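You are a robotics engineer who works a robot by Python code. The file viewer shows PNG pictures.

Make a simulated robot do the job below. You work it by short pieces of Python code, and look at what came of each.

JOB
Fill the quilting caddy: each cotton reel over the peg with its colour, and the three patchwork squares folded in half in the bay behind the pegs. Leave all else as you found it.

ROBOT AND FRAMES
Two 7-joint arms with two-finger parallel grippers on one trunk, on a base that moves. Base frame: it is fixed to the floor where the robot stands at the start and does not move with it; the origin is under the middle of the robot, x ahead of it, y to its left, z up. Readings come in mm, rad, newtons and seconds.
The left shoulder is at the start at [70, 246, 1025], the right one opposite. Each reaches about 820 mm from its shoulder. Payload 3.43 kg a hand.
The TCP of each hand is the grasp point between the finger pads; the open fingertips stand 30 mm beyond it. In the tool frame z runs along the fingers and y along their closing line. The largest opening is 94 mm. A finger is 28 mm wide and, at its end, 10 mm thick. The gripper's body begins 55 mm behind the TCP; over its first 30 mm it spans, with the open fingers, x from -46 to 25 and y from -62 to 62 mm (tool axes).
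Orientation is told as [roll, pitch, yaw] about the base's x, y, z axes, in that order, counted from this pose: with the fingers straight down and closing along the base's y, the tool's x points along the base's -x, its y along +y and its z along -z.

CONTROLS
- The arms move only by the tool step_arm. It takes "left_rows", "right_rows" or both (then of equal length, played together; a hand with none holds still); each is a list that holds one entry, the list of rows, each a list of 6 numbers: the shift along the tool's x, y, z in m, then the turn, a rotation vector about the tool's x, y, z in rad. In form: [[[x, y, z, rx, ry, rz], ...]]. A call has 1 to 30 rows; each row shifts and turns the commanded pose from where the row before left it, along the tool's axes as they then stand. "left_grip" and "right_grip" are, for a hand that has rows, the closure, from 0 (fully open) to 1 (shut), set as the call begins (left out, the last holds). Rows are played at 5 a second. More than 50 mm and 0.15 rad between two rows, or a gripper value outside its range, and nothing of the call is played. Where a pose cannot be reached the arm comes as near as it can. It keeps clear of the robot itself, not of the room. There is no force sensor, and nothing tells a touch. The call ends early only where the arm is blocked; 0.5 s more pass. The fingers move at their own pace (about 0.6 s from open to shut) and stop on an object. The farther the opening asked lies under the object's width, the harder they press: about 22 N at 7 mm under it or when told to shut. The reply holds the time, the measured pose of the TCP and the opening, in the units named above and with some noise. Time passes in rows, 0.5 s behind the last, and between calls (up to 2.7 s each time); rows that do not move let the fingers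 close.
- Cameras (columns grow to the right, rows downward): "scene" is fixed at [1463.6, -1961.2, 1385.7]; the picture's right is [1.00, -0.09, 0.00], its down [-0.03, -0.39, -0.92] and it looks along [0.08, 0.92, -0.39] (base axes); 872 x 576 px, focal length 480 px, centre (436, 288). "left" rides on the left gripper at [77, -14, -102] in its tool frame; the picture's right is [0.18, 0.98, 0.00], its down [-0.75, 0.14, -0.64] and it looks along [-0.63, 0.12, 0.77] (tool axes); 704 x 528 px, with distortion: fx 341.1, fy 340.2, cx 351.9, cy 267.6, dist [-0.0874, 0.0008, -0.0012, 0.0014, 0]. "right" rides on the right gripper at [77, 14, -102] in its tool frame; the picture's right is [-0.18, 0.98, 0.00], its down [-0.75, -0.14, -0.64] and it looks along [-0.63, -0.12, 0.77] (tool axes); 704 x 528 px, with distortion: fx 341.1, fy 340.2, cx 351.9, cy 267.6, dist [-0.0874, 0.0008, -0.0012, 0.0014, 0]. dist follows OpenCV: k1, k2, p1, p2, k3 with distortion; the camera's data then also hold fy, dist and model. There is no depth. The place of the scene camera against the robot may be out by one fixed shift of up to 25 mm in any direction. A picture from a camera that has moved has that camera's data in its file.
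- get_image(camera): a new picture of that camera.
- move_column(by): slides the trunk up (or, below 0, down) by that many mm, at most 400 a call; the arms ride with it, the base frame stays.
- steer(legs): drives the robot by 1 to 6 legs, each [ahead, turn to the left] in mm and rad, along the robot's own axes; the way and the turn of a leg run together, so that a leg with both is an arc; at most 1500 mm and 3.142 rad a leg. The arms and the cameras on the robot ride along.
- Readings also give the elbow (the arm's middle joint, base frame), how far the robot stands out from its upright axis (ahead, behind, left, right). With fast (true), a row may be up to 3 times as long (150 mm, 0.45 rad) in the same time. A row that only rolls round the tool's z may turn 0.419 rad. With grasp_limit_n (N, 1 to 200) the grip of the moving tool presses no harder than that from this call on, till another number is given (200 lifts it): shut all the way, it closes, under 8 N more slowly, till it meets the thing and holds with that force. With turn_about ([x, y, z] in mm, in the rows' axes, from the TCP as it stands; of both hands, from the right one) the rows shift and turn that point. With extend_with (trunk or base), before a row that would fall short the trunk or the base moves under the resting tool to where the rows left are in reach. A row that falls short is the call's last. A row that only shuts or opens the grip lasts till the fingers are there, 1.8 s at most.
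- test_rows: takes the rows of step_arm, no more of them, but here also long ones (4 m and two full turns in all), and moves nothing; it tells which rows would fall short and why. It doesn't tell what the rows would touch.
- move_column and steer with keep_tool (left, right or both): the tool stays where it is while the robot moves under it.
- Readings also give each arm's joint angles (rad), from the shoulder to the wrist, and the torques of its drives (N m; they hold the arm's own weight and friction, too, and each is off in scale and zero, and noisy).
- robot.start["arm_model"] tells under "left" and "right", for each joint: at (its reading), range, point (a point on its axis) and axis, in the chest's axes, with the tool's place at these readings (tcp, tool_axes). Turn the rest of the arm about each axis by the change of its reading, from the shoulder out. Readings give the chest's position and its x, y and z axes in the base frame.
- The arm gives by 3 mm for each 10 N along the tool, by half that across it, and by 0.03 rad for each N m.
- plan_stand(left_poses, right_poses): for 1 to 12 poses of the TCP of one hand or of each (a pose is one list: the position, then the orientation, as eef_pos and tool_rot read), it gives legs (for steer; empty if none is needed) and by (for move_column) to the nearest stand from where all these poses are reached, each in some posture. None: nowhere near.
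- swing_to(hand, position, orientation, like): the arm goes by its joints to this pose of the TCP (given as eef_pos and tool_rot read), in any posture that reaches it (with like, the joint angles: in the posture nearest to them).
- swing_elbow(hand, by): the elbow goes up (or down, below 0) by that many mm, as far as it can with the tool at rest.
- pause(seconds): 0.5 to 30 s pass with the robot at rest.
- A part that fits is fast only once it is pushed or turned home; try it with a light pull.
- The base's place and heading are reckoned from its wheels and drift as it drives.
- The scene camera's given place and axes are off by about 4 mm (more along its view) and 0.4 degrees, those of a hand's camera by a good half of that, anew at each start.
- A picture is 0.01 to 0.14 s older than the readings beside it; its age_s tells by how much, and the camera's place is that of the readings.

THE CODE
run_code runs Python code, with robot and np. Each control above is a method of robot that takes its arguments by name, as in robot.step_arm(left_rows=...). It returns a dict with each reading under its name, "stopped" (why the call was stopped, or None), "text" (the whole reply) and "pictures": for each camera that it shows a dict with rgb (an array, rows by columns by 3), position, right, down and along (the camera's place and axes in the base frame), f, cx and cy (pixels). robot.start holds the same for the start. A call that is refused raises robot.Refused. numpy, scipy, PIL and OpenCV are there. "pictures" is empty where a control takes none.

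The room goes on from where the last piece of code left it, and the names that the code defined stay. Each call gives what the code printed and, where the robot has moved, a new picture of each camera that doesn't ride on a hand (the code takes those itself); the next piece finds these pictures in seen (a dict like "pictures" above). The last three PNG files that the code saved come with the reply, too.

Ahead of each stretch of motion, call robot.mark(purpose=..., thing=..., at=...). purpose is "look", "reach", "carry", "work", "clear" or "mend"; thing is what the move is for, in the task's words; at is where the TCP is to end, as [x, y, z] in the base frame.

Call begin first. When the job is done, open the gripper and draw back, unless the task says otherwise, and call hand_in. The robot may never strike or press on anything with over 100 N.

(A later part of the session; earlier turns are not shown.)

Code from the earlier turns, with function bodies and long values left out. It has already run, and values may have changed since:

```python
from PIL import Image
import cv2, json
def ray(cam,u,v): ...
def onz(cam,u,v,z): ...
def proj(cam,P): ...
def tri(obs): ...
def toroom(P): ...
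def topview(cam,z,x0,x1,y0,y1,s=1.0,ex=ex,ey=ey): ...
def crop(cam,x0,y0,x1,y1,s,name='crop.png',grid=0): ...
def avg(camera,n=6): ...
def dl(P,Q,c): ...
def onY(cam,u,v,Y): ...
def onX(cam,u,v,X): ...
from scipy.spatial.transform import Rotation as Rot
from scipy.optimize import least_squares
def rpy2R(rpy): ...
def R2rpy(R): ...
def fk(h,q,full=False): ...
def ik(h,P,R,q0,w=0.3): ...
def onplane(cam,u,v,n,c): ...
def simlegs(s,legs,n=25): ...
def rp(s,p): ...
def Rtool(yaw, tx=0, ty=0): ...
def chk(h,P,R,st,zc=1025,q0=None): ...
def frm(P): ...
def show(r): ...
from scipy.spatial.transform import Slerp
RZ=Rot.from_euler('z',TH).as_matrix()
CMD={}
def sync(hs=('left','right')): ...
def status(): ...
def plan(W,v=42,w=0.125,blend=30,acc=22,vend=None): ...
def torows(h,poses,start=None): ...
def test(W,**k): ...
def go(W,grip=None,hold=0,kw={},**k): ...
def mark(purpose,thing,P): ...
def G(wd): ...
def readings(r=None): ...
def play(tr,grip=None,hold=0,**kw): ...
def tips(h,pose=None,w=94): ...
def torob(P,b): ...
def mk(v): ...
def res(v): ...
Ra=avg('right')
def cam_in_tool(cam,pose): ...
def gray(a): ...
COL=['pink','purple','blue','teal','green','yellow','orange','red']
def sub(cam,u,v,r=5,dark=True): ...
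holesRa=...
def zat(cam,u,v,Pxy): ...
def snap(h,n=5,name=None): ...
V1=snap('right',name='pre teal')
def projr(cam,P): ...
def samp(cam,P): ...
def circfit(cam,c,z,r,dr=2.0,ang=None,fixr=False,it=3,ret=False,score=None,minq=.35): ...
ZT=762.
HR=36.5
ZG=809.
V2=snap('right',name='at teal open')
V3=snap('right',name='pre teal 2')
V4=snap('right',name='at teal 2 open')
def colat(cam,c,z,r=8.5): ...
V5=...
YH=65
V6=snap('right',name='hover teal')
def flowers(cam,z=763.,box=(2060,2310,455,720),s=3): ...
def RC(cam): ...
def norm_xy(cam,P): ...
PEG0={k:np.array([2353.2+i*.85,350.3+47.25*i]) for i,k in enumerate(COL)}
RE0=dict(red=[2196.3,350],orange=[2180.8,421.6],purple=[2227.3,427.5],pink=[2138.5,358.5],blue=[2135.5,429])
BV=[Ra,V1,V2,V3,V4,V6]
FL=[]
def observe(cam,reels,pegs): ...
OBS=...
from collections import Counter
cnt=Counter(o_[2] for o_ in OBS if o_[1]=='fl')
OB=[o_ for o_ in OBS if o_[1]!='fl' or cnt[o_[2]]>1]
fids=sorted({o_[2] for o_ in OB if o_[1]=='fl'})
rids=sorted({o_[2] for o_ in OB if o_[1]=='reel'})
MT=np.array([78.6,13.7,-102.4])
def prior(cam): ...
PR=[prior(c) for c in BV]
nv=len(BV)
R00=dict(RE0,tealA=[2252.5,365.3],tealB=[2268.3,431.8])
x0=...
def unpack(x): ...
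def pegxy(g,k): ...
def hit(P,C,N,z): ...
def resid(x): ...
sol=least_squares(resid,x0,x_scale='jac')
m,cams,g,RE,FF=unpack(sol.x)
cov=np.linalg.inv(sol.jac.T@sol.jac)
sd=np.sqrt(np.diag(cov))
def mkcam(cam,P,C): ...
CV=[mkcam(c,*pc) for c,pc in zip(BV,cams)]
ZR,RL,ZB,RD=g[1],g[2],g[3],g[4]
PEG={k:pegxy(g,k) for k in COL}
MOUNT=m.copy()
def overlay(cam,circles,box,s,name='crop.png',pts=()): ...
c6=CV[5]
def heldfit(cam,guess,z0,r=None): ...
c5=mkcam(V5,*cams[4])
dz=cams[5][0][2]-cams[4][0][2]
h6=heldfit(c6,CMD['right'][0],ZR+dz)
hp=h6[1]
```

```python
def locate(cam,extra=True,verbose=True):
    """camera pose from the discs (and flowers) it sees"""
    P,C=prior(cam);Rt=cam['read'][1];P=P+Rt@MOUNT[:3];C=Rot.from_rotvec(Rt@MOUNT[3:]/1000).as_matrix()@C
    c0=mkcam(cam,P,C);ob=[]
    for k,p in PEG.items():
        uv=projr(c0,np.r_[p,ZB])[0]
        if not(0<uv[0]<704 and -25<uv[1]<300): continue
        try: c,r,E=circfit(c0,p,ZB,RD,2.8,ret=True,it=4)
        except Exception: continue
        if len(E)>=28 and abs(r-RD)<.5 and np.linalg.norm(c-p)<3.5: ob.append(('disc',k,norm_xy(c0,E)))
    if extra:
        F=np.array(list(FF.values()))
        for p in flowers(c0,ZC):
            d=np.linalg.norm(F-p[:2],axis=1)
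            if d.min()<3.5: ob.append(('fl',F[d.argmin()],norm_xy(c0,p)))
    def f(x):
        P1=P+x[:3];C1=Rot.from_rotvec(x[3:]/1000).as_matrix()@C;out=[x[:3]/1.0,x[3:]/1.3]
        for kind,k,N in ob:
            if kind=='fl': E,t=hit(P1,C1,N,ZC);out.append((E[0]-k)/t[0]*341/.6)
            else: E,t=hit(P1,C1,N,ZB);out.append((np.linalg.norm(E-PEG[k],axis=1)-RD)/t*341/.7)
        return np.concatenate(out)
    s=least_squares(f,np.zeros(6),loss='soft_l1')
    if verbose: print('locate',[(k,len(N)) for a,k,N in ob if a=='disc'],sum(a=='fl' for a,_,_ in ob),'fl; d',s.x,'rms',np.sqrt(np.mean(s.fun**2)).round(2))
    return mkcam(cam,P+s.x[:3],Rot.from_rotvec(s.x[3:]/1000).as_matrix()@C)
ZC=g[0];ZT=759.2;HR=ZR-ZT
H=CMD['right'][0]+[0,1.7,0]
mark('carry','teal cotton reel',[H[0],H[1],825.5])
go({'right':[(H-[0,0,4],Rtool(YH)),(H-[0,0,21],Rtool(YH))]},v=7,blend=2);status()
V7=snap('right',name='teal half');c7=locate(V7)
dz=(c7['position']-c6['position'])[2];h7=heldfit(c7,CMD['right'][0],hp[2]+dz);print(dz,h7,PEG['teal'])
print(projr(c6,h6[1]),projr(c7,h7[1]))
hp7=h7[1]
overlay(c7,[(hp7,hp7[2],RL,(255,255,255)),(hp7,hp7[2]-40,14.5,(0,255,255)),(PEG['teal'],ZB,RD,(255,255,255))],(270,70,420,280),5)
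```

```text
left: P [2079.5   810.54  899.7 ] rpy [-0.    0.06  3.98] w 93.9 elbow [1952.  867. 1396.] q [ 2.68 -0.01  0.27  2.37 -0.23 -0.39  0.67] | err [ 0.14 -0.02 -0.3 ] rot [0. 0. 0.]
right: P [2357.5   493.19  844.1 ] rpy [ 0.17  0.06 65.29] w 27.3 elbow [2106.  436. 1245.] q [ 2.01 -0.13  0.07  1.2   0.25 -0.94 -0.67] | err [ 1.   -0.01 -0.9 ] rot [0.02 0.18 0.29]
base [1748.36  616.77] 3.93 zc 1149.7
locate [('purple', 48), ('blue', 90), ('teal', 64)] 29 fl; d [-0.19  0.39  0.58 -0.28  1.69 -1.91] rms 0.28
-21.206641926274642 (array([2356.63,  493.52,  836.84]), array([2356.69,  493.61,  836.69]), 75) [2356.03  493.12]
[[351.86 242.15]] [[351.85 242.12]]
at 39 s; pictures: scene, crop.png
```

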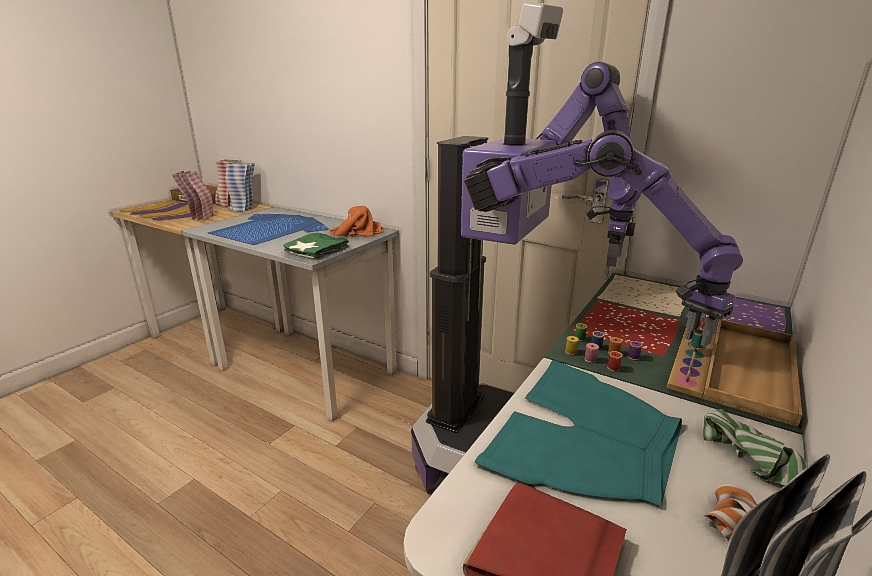

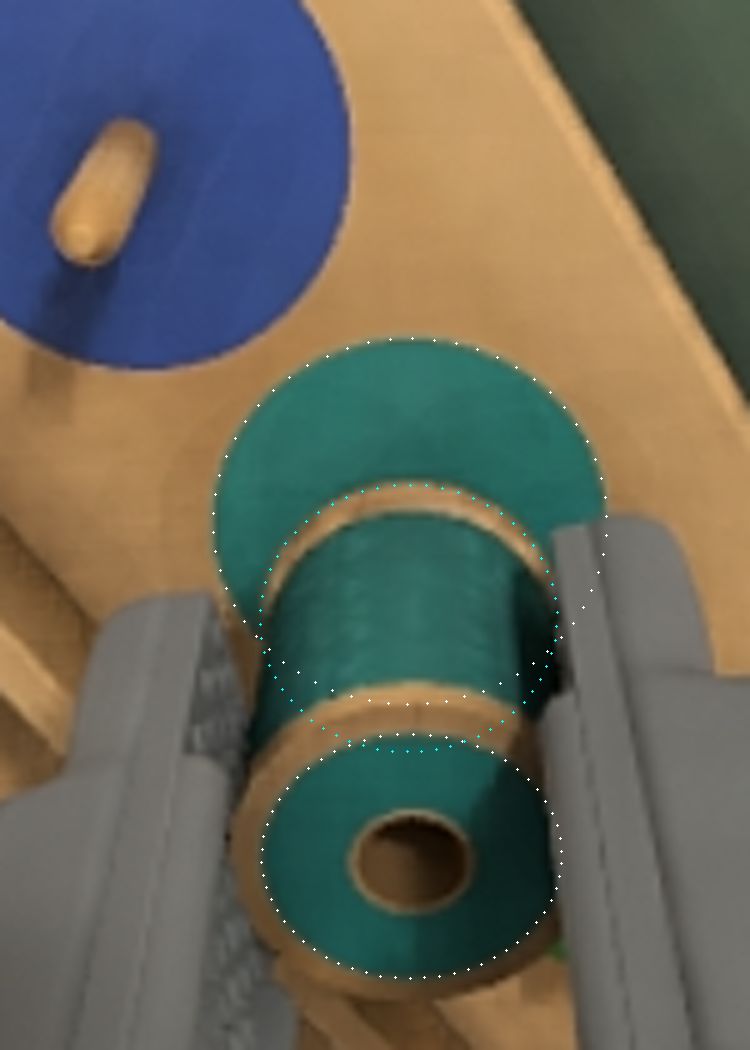

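```python
OPEN=46
P=CMD['right'][0]+[-.3,-.2,-19.2]
go({'right':[(P,Rtool(YH))]},v=9)
V8=snap('right',name='teal seated');c8=locate(V8);h8=heldfit(c8,P,ZB+HR);print(h8,projr(c8,h8[1]))
mark('clear','teal cotton reel',P+[0,0,40])
play({'right':[CMD['right']]},grip={'right':G(OPEN)})
V9=snap('right',name='teal released');c9=locate(V9);print(heldfit(c9,P,ZB+HR))
YP=33;YH=62
def reach_reel(k,xy,yaw=None):
    yaw=YP if yaw is None else yaw
    P0,R0_=CMD['right'];Pg=np.r_[xy[:2],ZG]
    W={'right':[(np.r_[P0[:2],868],R0_),(np.r_[xy[:2],858],Rtool(yaw)),(Pg,Rtool(yaw))]}
    t=robot.test_rows(right_rows=[torows('right',plan(W,v=[30,42,24],blend=[14,16]))])
    if 'every row' not in t['text']: print(t['text']);raise RuntimeError('reach')
    mark('reach',k+' cotton reel',Pg)
    go(W,v=[30,42,24],blend=[14,16])
    V=snap('right',name='at '+k);P,C=prior(V);Rt=V['read'][1];c=mkcam(V,P+Rt@MOUNT[:3],Rot.from_rotvec(Rt@MOUNT[3:]/1000).as_matrix()@C)
    f=circfit(c,xy,ZR,RL,3.0,it=5);col=colat(c,f[0],ZR);print(k,'fit',f,'cmd',Pg,'read',V['read'][0],'colour',col)
    return c,f,col
c,f,col=reach_reel('purple',RE['purple']);status()
crop(c,0,0,704,400,2,'crop.png',50)
```

```text
locate [('purple', 50), ('blue', 90), ('teal', 41)] 30 fl; d [-0.03  0.62  0.45  0.24  1.11  1.94] rms 0.35
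(array([2355.1 ,  493.65,  817.39]), array([2355.04,  493.56,  817.54]), 76) [[351.85 242.14]]
locate [('purple', 51), ('blue', 90), ('teal', 67)] 30 fl; d [-0.82  0.26 -0.01 -0.44  0.35  0.63] rms 0.26
(array([2354.89,  493.67,  816.92]), array([2354.64,  493.3 ,  817.54]), 90)
Traceback (most recent call last):
  File "code37", line 21, in <module>
    c,f,col=reach_reel('purple',RE['purple']);status()
            ~~~~~~~~~~^^^^^^^^^^^^^^^^^^^^^^^
  File "code37", line 14, in reach_reel
    t=robot.test_rows(right_rows=[torows('right',plan(W,v=[30,42,24],blend=[14,16]))])
                                  ~~~~~~^^^^^^^^^^^^^^^^^^^^^^^^^^^^^^^^^^^^^^^^^^^^
  File "code9", line 52, in torows
    for p,r in poses:
        ^^^
ValueError: too many values to unpack (expected 2)
at 41 s; pictures: scene
```

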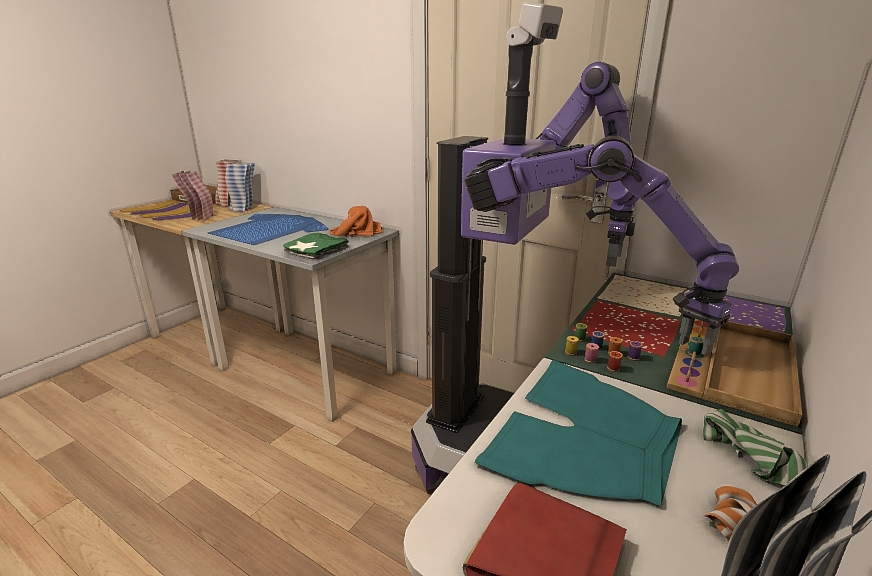

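```python
def safe_go(W,**k):
    kk={a:b for a,b in k.items() if a not in('grip','hold','kw')}
    tr=plan(W,**kk);n=len(next(iter(tr.values())))
    if n>30: idx=np.unique(np.linspace(0,n-1,30).round().astype(int));tr={h:[tr[h][i] for i in idx] for h in tr}
    t=robot.test_rows(**{h+'_rows':[torows(h,tr[h])] for h in tr})
    if 'every row' not in t['text']: print(t['text']);raise RuntimeError('reach')
    return go(W,**k)
def calcam(V):
    P,C=prior(V);Rt=V['read'][1];return mkcam(V,P+Rt@MOUNT[:3],Rot.from_rotvec(Rt@MOUNT[3:]/1000).as_matrix()@C)
def reach_reel(k,xy,yaw=None,zh=868):
    yaw=YP if yaw is None else yaw
    P0,R0_=CMD['right'];Pg=np.r_[xy[:2],ZG]
    W={'right':[(np.r_[P0[:2],870],R0_),(np.r_[xy[:2],zh],Rtool(yaw)),(Pg,Rtool(yaw))]}
    mark('reach',k+' cotton reel',Pg)
    safe_go(W,v=[28,40,20],blend=[14,16],acc=16)
    V=snap('right',name='at '+k);c=calcam(V)
    f=circfit(c,xy,ZR,RL,2.0,it=5);col=colat(c,f[0],ZR);print(k,'fit',f,'cmd',Pg,'read',V['read'][0],'colour',col)
    return c,f,col
c,f,col=reach_reel('purple',RE['purple']);status()
crop(c,0,0,704,400,2,'crop.png',50)
```

```text
purple fit (array([2228.6,  427.5]), 11.86, 90) cmd [2228.28  428.17  809.  ] read [2226.36  427.86  807.7 ] colour [ 92.37  52.37 107.87]
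left: P [2079.42  810.48  899.8 ] rpy [-0.    0.06  3.98] w 93.9 elbow [1952.  867. 1396.] q [ 2.68 -0.01  0.27  2.37 -0.23 -0.39  0.67] | err [ 0.06 -0.08 -0.2 ] rot [0. 0. 0.]
right: P [2226.36  427.86  807.7 ] rpy [ 0.11  0.29 32.97] w 46.1 elbow [2081.  424. 1302.] q [ 2.22 -0.11 -0.    1.85  0.3  -0.43 -0.48] | err [-1.92 -0.31 -1.3 ] rot [-0.06  0.3  -0.03]
base [1748.36  616.77] 3.93 zc 1149.7
at 44 s; pictures: scene, crop.png
```

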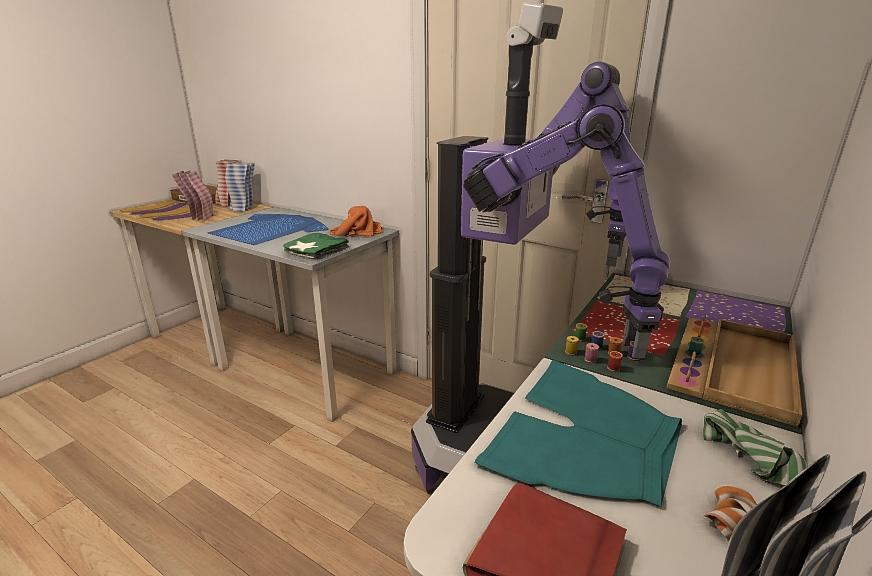

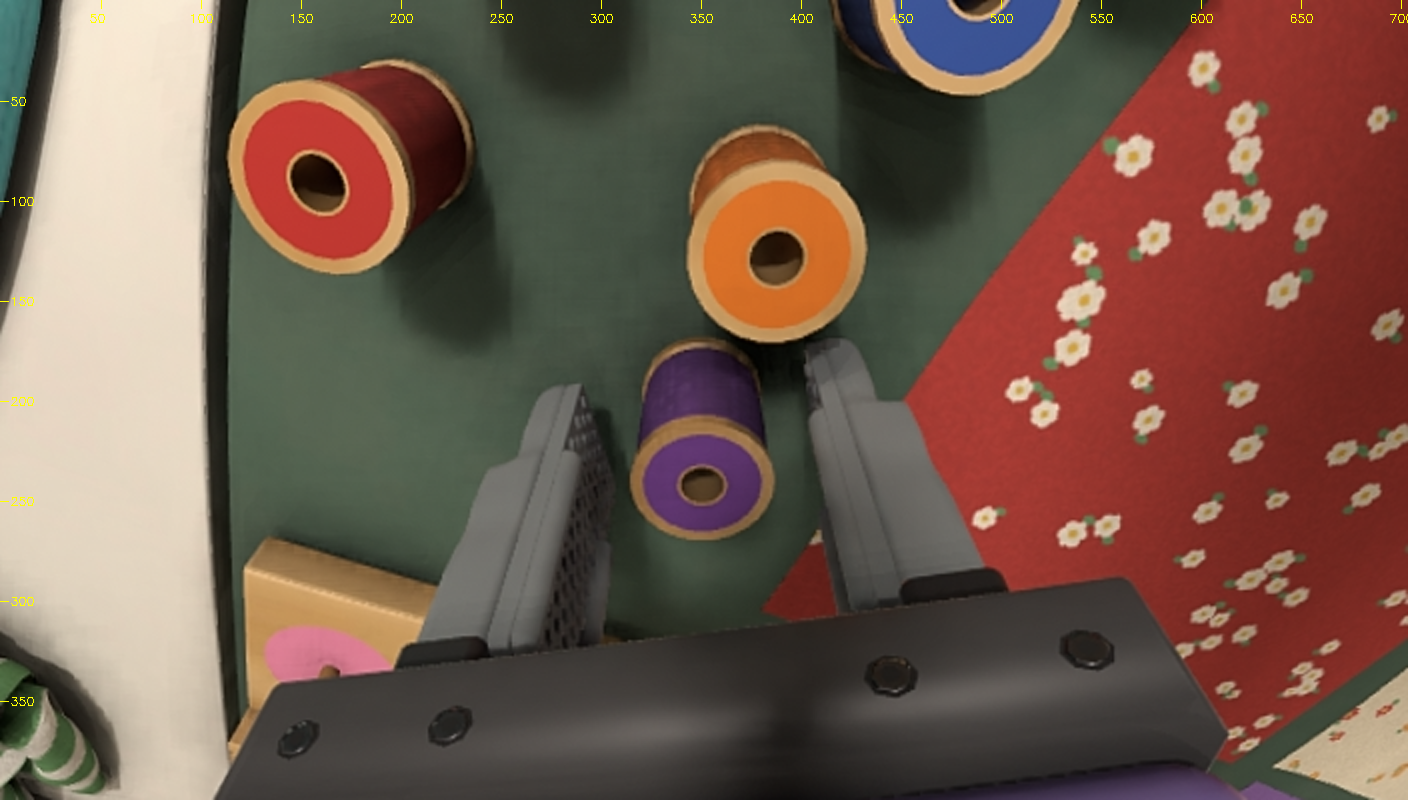

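```python
ST={}
def carry(k,xy,via=None,Rh=None):
    Rh=Rtool(YH) if Rh is None else Rh
    P0,R0_=CMD['right']
    mark('reach',k+' cotton reel',P0)
    play({'right':[CMD['right']]},grip={'right':1.0})
    w=readings()['right_w'];assert 25<w<30,w
    V=snap('right',name=k+' held');c=calcam(V);hf=heldfit(c,xy,ZR);print('held',w,hf,projr(c,hf[1]))
    o=RZ.T@c['position'];ST['cam']=RC(c).T@(hf[1]-o)       # label centre in camera axes
    off=R0_.T@(hf[1]-(o-V['read'][1]@np.array([77.6,14.3,-101.9])))   # in tool axes
    d=Rh@off;H=np.r_[PEG[k]-d[:2]+[.2,0],ZB+30+9+HR-d[2]];print('in hand',off,'hover',H)
    u=(H-P0)[:2];u/=np.linalg.norm(u)
    s=Slerp([0,1],Rot.from_matrix([R0_,Rh]))
    if via is None: via=[(P0+[0,0,HR+10],R0_),(np.r_[H[:2]-u*min(45,.4*np.linalg.norm((H-P0)[:2])),H[2]+16],s(.85).as_matrix())]
    W={'right':via+[(H,Rh)]}
    mark('carry',k+' cotton reel',H-[0,0,39])
    safe_go(W,v=[28]+[42]*(len(via)-1)+[25],w=.14,blend=[10]+[20]*(len(via)-1),acc=18)
    return measure(k)
def measure(k):
    V=snap('right',name='hover '+k);c=locate(V);o=RZ.T@c['position'];pred=o+RC(c)@ST['cam']
    hf=heldfit(c,pred,pred[2]);top=.5*(hf[0]+hf[1])
    tilt=V['read'][1]@CMD['right'][1].T@[0,0,-HR]
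    err=PEG[k]-(top+tilt)[:2];print('pred',pred,'fit',hf,'bottom z',top[2]-HR,'err',err)
    ST.update(err=err,top=top,moved=np.linalg.norm(hf[1]-pred))
    overlay(c,[(top,top[2],RL,(255,255,255)),(top+tilt,top[2]-HR,14.5,(0,255,255))]+[(PEG[j],ZB,RD,(255,255,255)) for j in COL[max(COL.index(k)-1,0):COL.index(k)+1]],(250,60,450,290),4,'hover.png')
    return c
def insert(k):
    P0,R0_=CMD['right'];H=P0+np.r_[ST['err'],0];dz=ST['top'][2]-HR-ZB
    mark('carry',k+' cotton reel',H-[0,0,dz])
    go({'right':[(H-[0,0,4],R0_),(H-[0,0,17],R0_),(H-[0,0,dz-.3],R0_)]},v=[6,7,11],blend=[2,0])
    V=snap('right',name=k+' seated');c=locate(V);pred=RZ.T@c['position']+RC(c)@ST['cam'];hf=heldfit(c,pred,pred[2])
    print('seated? pred',pred,'fit',hf,'want',PEG[k],ZB+HR)
    ok=np.linalg.norm(hf[0]-np.r_[PEG[k],ZB+HR])<3 and hf[2]>40
    if not ok: crop(c,0,0,704,400,2,'crop.png',50);raise RuntimeError('not seated')
    mark('clear',k+' cotton reel',CMD['right'][0]+[0,0,45])
    play({'right':[CMD['right']]},grip={'right':G(OPEN)})
    V=snap('right',name=k+' released');c=locate(V,verbose=False);print('released',heldfit(c,PEG[k],ZB+HR));return c
c=carry('purple',f[0])
```

```text
held 27.3 (array([2228.56,  428.64,  799.43]), array([2228.66,  428.69,  799.27]), 76) [[352.54 243.32]]
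in hand [-1.5   0.06  9.36] hover [2353.72  397.89  865.9 ]
locate [('pink', 90), ('purple', 61)] 30 fl; d [ 0.39  0.31  0.57  0.29  1.94 -1.54] rms 0.29
pred [2353.94  399.67  856.78] fit (array([2353.86,  399.64,  856.88]), array([2353.91,  399.7 ,  856.78]), 78) bottom z 816.7578337673265 err [ 0.37 -0.44]
at 47 s; pictures: scene, hover.png
```

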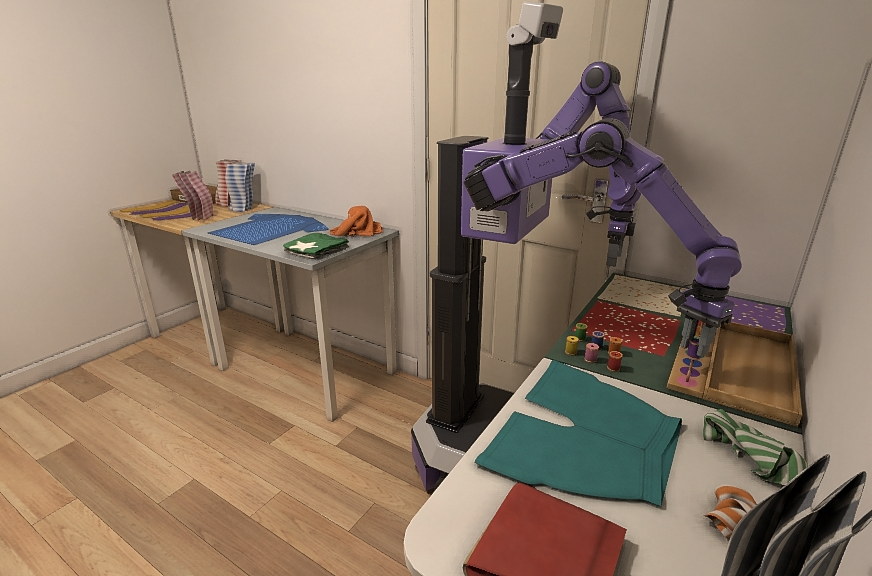

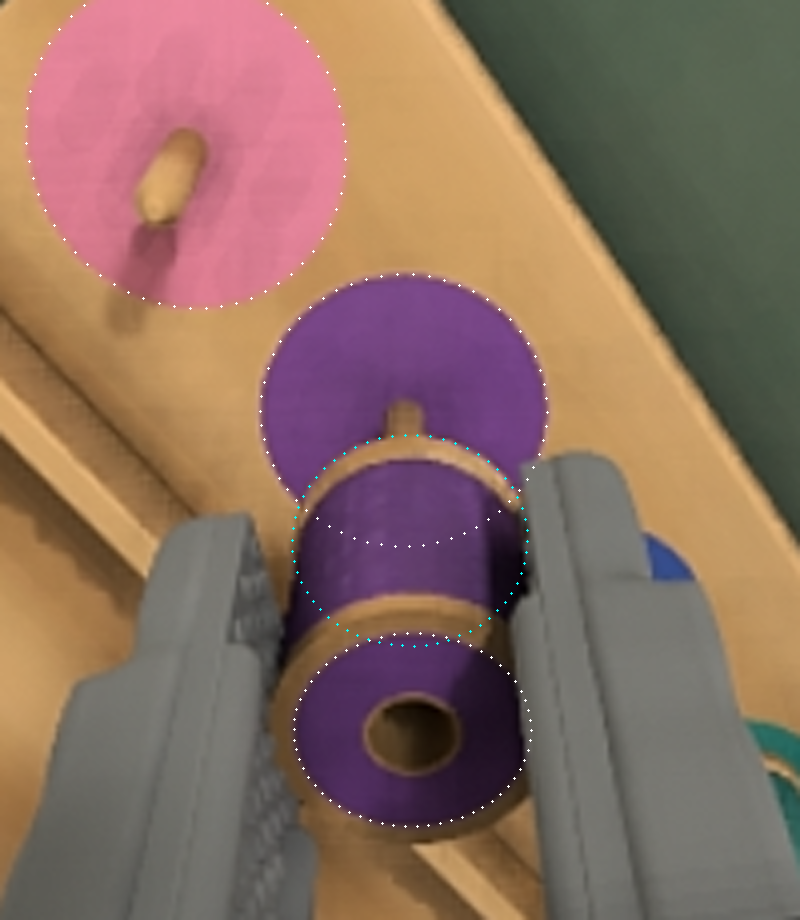

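```python
c=insert('purple')
def tpose(h,poses):
    rows=torows(h,poses);r=robot.test_rows(**{h+'_rows':[rows]});return r['text']
for k in ('yellow','orange','red'):
    print(k,tpose('right',[(np.r_[CMD['right'][0][:2],880],Rtool(YH)),(np.r_[PEG[k],880],Rtool(YH)),(np.r_[PEG[k],825],Rtool(YH))]))
print(tpose('right',[(np.r_[CMD['right'][0][:2],880],Rtool(YH)),(np.array([2087,370,860]),Rtool(YP)),(np.array([2087,370,809]),Rtool(YP))]))
print(tpose('right',[(np.r_[CMD['right'][0][:2],880],Rtool(YH)),(np.array([2087,450,860]),Rtool(YP)),(np.array([2087,450,809]),Rtool(YP))]))
c,f,col=reach_reel('orange',RE['orange']);status()
crop(c,0,0,704,400,2,'crop.png',50)
```

```text
locate [('pink', 89), ('purple', 38)] 23 fl; d [0.29 0.05 0.16 0.64 2.77 0.81] rms 0.37
seated? pred [2354.03  399.24  817.28] fit (array([2354.02,  399.31,  817.24]), array([2354.01,  399.29,  817.28]), 79) want [2354.17  399.24] 817.5391977228472
released (array([2353.68,  399.43,  817.14]), array([2353.51,  399.21,  817.54]), 90)
yellow every row is in reach
orange every row is in reach
red every row is in reach
every row is in reach
every row is in reach
orange fit (array([2182.52,  421.87]), 11.97, 90) cmd [2182.04  422.2   809.  ] read [2182.94  421.61  809.  ] colour [176.05  88.56  30.46]
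left: P [2079.5   810.54  899.7 ] rpy [-0.    0.06  3.98] w 93.9 elbow [1954.  866. 1396.] q [ 2.68 -0.01  0.27  2.37 -0.24 -0.39  0.66] | err [ 0.14 -0.02 -0.3 ] rot [0. 0. 0.]
right: P [2182.94  421.61  809.  ] rpy [ 0.11  0.17 33.09] w 46.3 elbow [2069.  422. 1316.] q [ 2.28 -0.1   0.01  2.03  0.29 -0.3  -0.56] | err [ 0.9  -0.59  0.  ] rot [0.   0.21 0.09]
base [1748.36  616.77] 3.93 zc 1150.4
at 51 s; pictures: scene, crop.png
```

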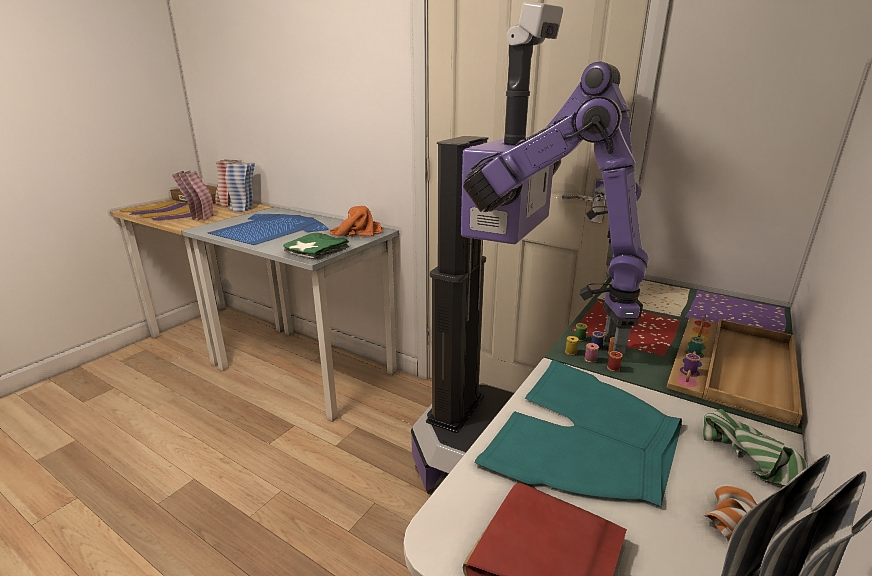

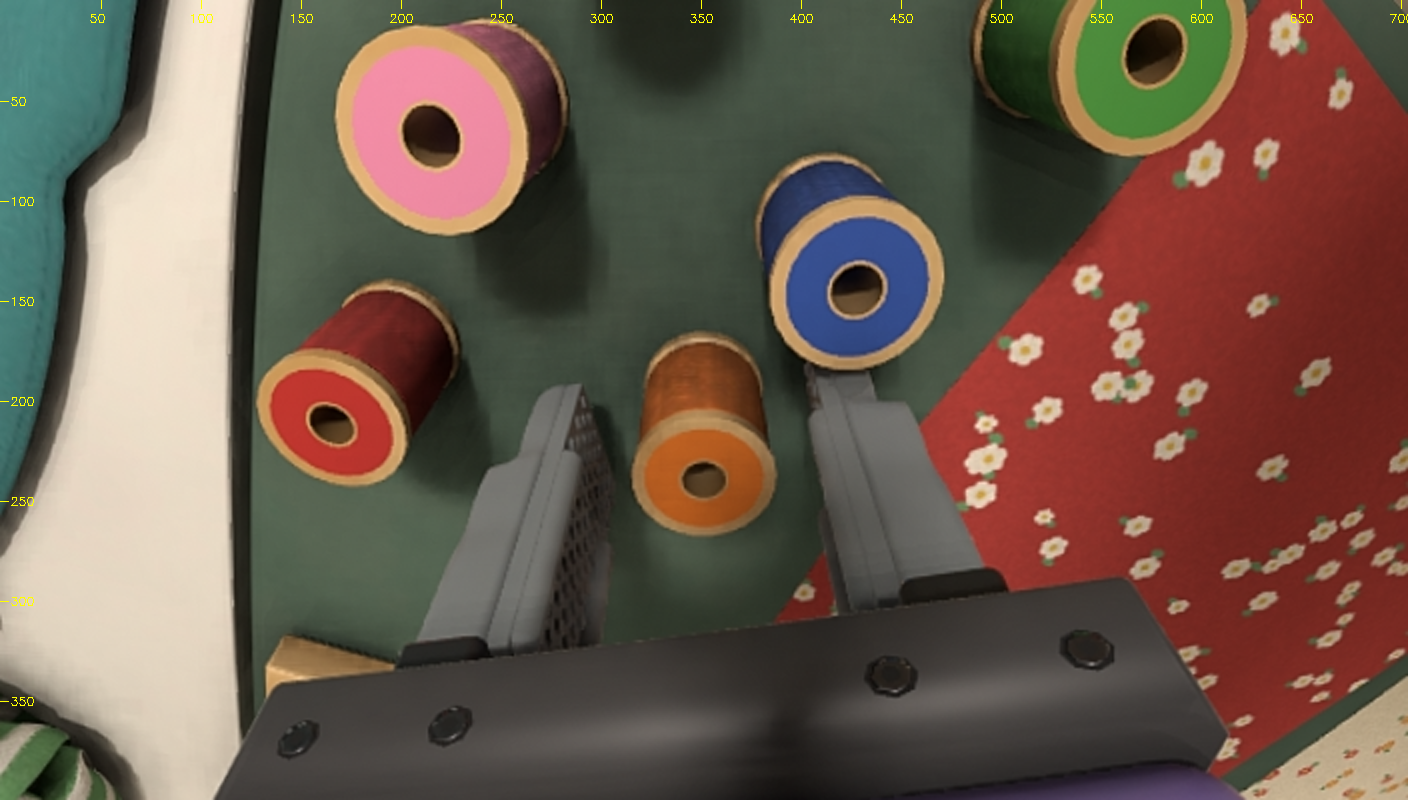

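```python
for k,(u,v) in dict(green=(577,26),blue=(428,145),pink=(215,68),red=(166,212)).items():
    p=toroom(onz(c,u,v,ZR));print(k,p,circfit(c,p,ZR,RL,1.5,it=4),RE.get(k))
RE['green']=circfit(c,toroom(onz(c,577,26,ZR)),ZR,RL,1.5,it=4)[0]+[-.3,.2]
c=carry('orange',f[0]);status()
```

```text
green [2087.72  452.51  799.27] (array([2087.66,  452.44]), 11.91, 62) None
blue [2136.91  430.55  799.27] (array([2136.9 ,  430.58]), 11.93, 90) [2136.74  430.83]
pink [2140.06  360.11  799.27] (array([2140.03,  360.12]), 11.97, 90) [2139.93  360.5 ]
red [2197.55  350.22  799.27] (array([2197.71,  349.98]), 11.95, 90) [2197.2   350.62]
held 27.6 (array([2181.92,  422.  ,  800.38]), array([2182.64,  422.31,  799.27]), 80) [[352.04 240.6 ]]
in hand [-0.75  0.41 10.05] hover [2359.02  633.08  866.59]
locate [('green', 55), ('yellow', 89), ('orange', 60)] 9 fl; d [ 0.16  0.47  0.13 -0.11  0.23  1.02] rms 0.27
pred [2357.74  634.14  856.57] fit (array([2357.35,  633.61,  857.46]), array([2357.74,  634.1 ,  856.57]), 79) bottom z 816.9394858879972 err [1.43 0.13]
left: P [2079.36  810.56  899.8 ] rpy [-0.    0.06  3.98] w 93.9 elbow [1954.  866. 1396.] q [ 2.68 -0.01  0.27  2.37 -0.23 -0.39  0.67] | err [ 0.   0.  -0.2] rot [0. 0. 0.]
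right: P [2358.64  632.6   866.1 ] rpy [ 0.17  0.17 61.91] w 27.6 elbow [2098.  484. 1209.] q [ 1.88 -0.28  0.29  0.87  0.11 -1.2  -0.21] | err [-0.38 -0.48 -0.49] rot [-0.07  0.23 -0.09]
base [1748.36  616.77] 3.93 zc 1150.0
at 55 s; pictures: scene, hover.png
```

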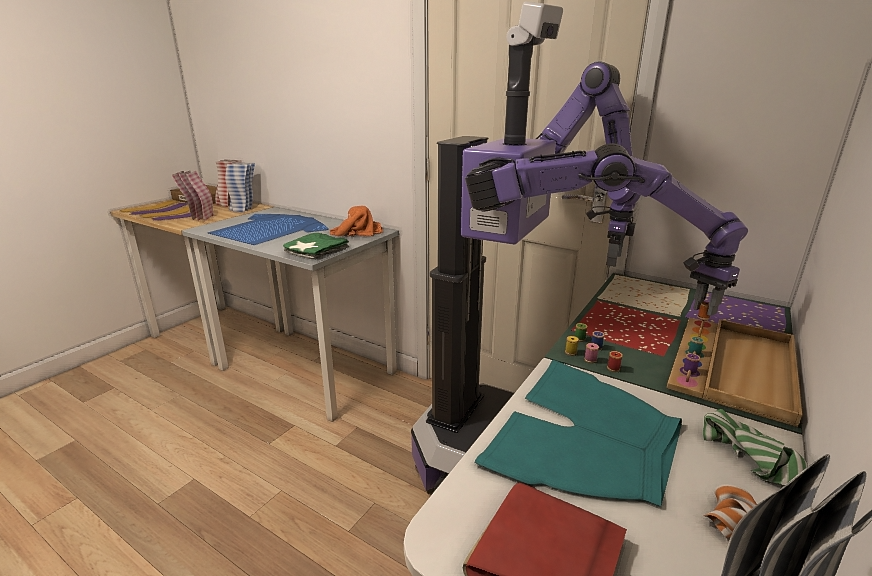

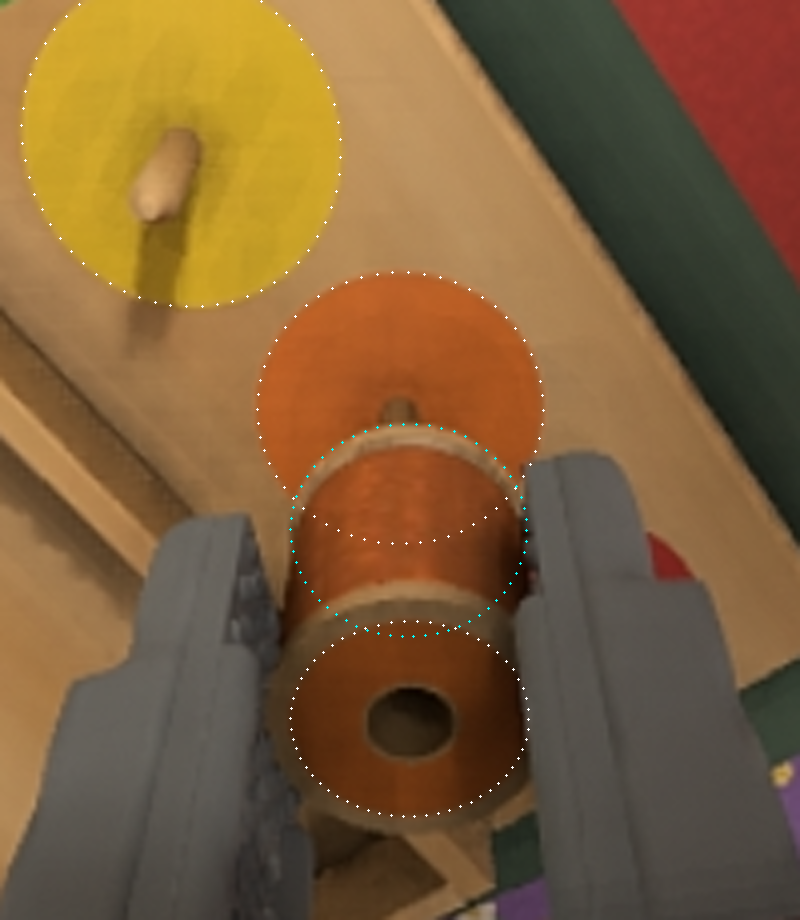

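```python
c=insert('orange')
c,f,col=reach_reel('red',RE['red'])
assert f[2]>70 and np.linalg.norm(f[0]-RE['red'])<2.5 and col[0]>2*col[1]
crop(c,0,0,704,400,2,'crop.png',50)
c=carry('red',f[0]);status()
```

```text
locate [('green', 54), ('yellow', 89), ('orange', 41)] 9 fl; d [ 0.1  -0.55  0.7  -0.29 -0.07  1.32] rms 0.33
seated? pred [2360.02  633.69  818.03] fit (array([2359.64,  633.15,  818.94]), array([2360.03,  633.66,  818.03]), 80) want [2358.81  633.94] 817.5391977228472
released (array([2359.55,  633.51,  817.17]), array([2359.39,  633.31,  817.54]), 90)
red fit (array([2196.86,  349.71]), 11.88, 90) cmd [2197.2   350.62  809.  ] read [2195.97  349.34  808.3 ] colour [139.87  38.95  33.51]
held 27.2 (array([2197.44,  351.03,  799.58]), array([2197.64,  351.11,  799.27]), 82) [[352.3  241.44]]
in hand [-0.77  0.23  9.48] hover [2359.78  680.08  866.02]
locate [('yellow', 55), ('orange', 65), ('red', 60)] 4 fl; d [ 0.11  0.29  0.72 -0.04 -0.34  1.01] rms 0.33
pred [2358.47  680.73  857.39] fit (array([2358.27,  680.42,  857.86]), array([2358.48,  680.69,  857.39]), 75) bottom z 817.5489975087495 err [1.49 0.39]
left: P [2079.42  810.48  899.7 ] rpy [-0.    0.06  3.98] w 93.9 elbow [1952.  866. 1395.] q [ 2.68 -0.01  0.27  2.37 -0.24 -0.39  0.66] | err [ 0.06 -0.08 -0.3 ] rot [0. 0. 0.]
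right: P [2357.73  679.55  865.  ] rpy [ 0.11  0.17 61.79] w 27.2 elbow [2098.  501. 1168.] q [ 1.73 -0.33  0.43  0.6  -0.02 -1.37 -0.06] | err [-2.05 -0.53 -1.02] rot [-0.1   0.18 -0.21]
base [1748.36  616.77] 3.93 zc 1150.6
at 65 s; pictures: scene, crop.png, hover.png
```

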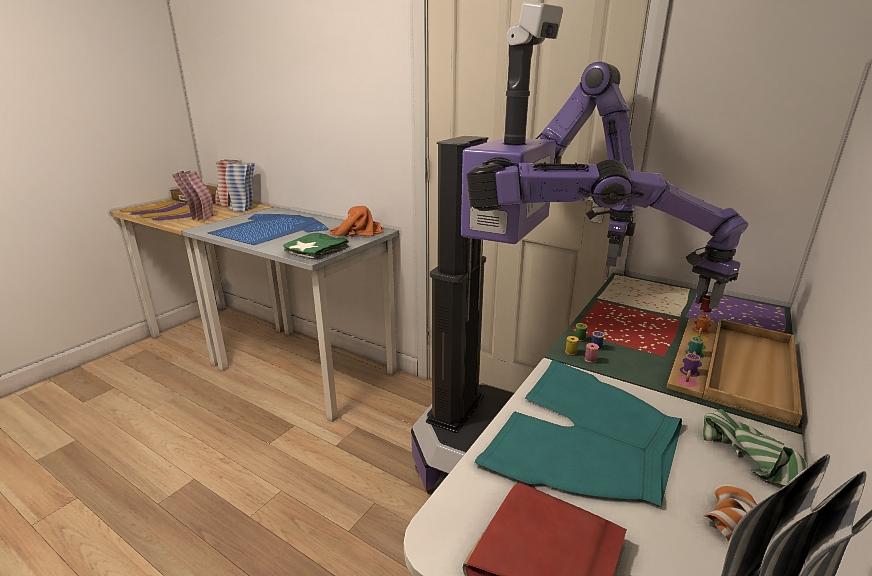

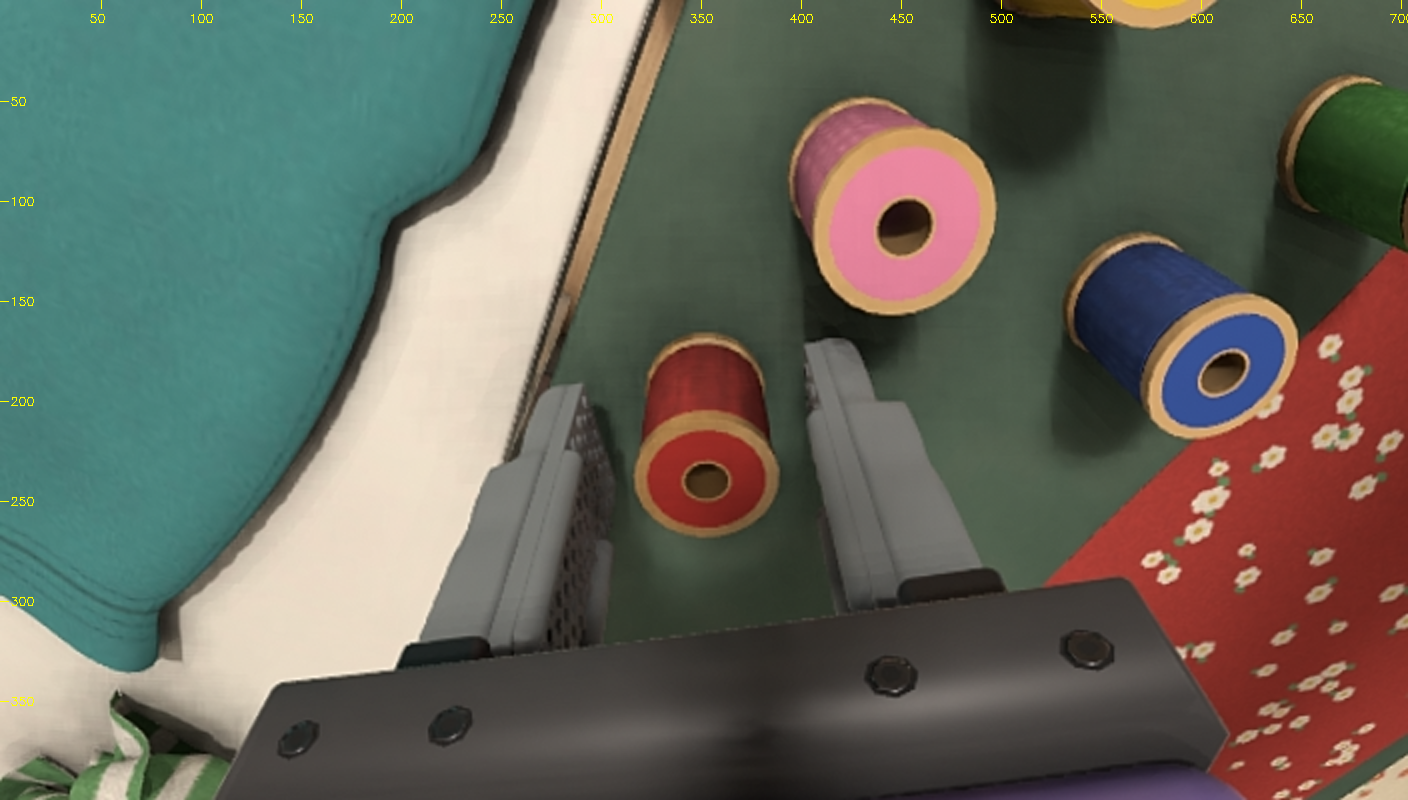

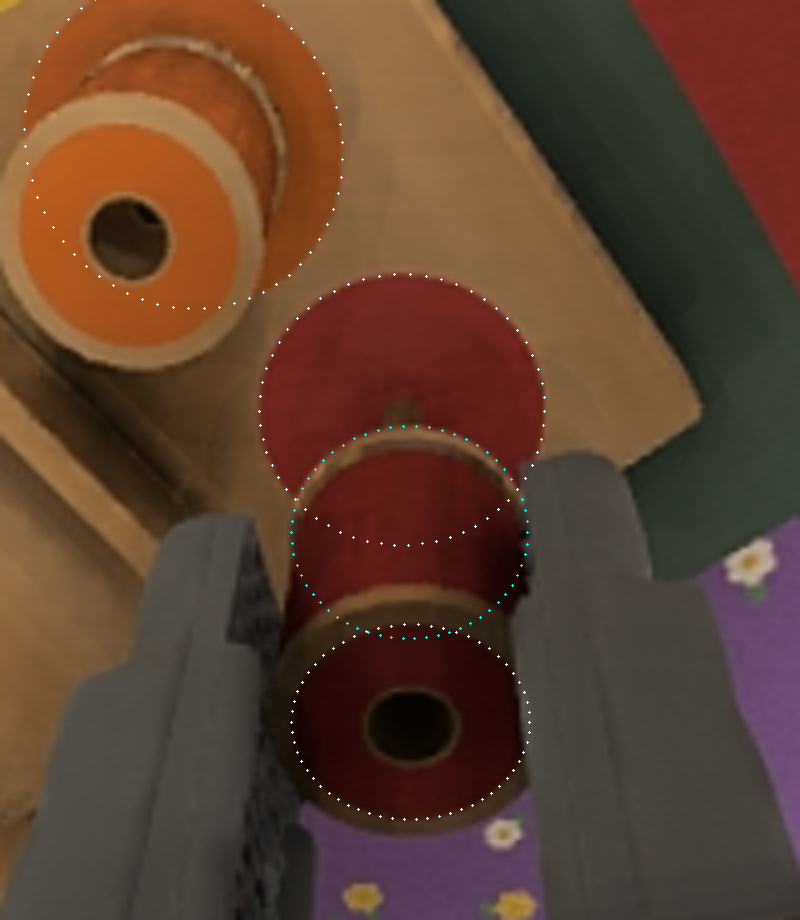

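```python
ST['err']=np.array([.9,.4])
c=insert('red');status()
c,f,col=reach_reel('blue',RE['blue'])
assert f[2]>70 and np.linalg.norm(f[0]-RE['blue'])<2.5 and col[2]>1.5*col[0]
crop(c,0,0,704,400,2,'crop.png',50);cb=c
c=carry('blue',f[0]);status()
```

```text
locate [('yellow', 55), ('orange', 64), ('red', 40)] 4 fl; d [-0.   -0.22  0.34 -0.34  0.16  0.43] rms 0.57
seated? pred [2359.74  681.17  816.77] fit (array([2359.47,  680.79,  817.34]), array([2359.73,  681.11,  816.77]), 79) want [2359.74  680.88] 817.5391977228472
released (array([2359.71,  681.11,  817.02]), array([2359.48,  680.81,  817.54]), 90)
left: P [2079.44  810.62  899.6 ] rpy [-0.    0.06  3.98] w 93.9 elbow [1952.  866. 1395.] q [ 2.68 -0.01  0.27  2.37 -0.24 -0.39  0.66] | err [ 0.08  0.06 -0.4 ] rot [0. 0. 0.]
right: P [2360.29  678.48  825.  ] rpy [ 0.06 -0.17 61.85] w 46.4 elbow [2092.  510. 1125.] q [ 1.58 -0.36  0.39  0.45 -0.04 -1.36 -0.08] | err [-0.39 -2.   -1.23] rot [ 0.18 -0.03 -0.15]
base [1748.36  616.77] 3.93 zc 1150.5
blue fit (array([2135.74,  430.11]), 11.75, 90) cmd [2136.74  430.83  809.  ] read [2136.11  430.82  806.8 ] colour [ 45.1   65.86 118.94]
held 27.3 (array([2136.4 ,  431.51,  798.05]), array([2135.61,  431.17,  799.27]), 77) [[352.08 240.58]]
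in hand [0.53 0.57 8.79] hover [2356.05  446.38  865.33]
locate [('pink', 52), ('purple', 60), ('blue', 62), ('yellow', 35)] 34 fl; d [-0.76  0.84 -0.08 -0.94  1.89  1.73] rms 0.29
pred [2355.38  446.22  857.4 ] fit (array([2355.81,  446.82,  856.38]), array([2355.36,  446.25,  857.4 ]), 78) bottom z 816.8169822364613 err [-0.4  -0.36]
left: P [2079.48  810.4   899.8 ] rpy [-0.    0.06  3.98] w 93.9 elbow [1952.  866. 1395.] q [ 2.68 -0.01  0.27  2.37 -0.24 -0.39  0.66] | err [ 0.12 -0.16 -0.2 ] rot [0. 0. 0.]
right: P [2356.61  444.63  865.  ] rpy [ 0.11  0.06 61.91] w 27.3 elbow [2104.  354. 1256.] q [ 2.05  0.18  0.32  1.29 -0.22 -0.99 -0.42] | err [ 0.57 -1.75 -0.33] rot [ 0.    0.13 -0.09]
base [1748.36  616.77] 3.93 zc 1150.6
at 73 s; pictures: scene, crop.png, hover.png
```

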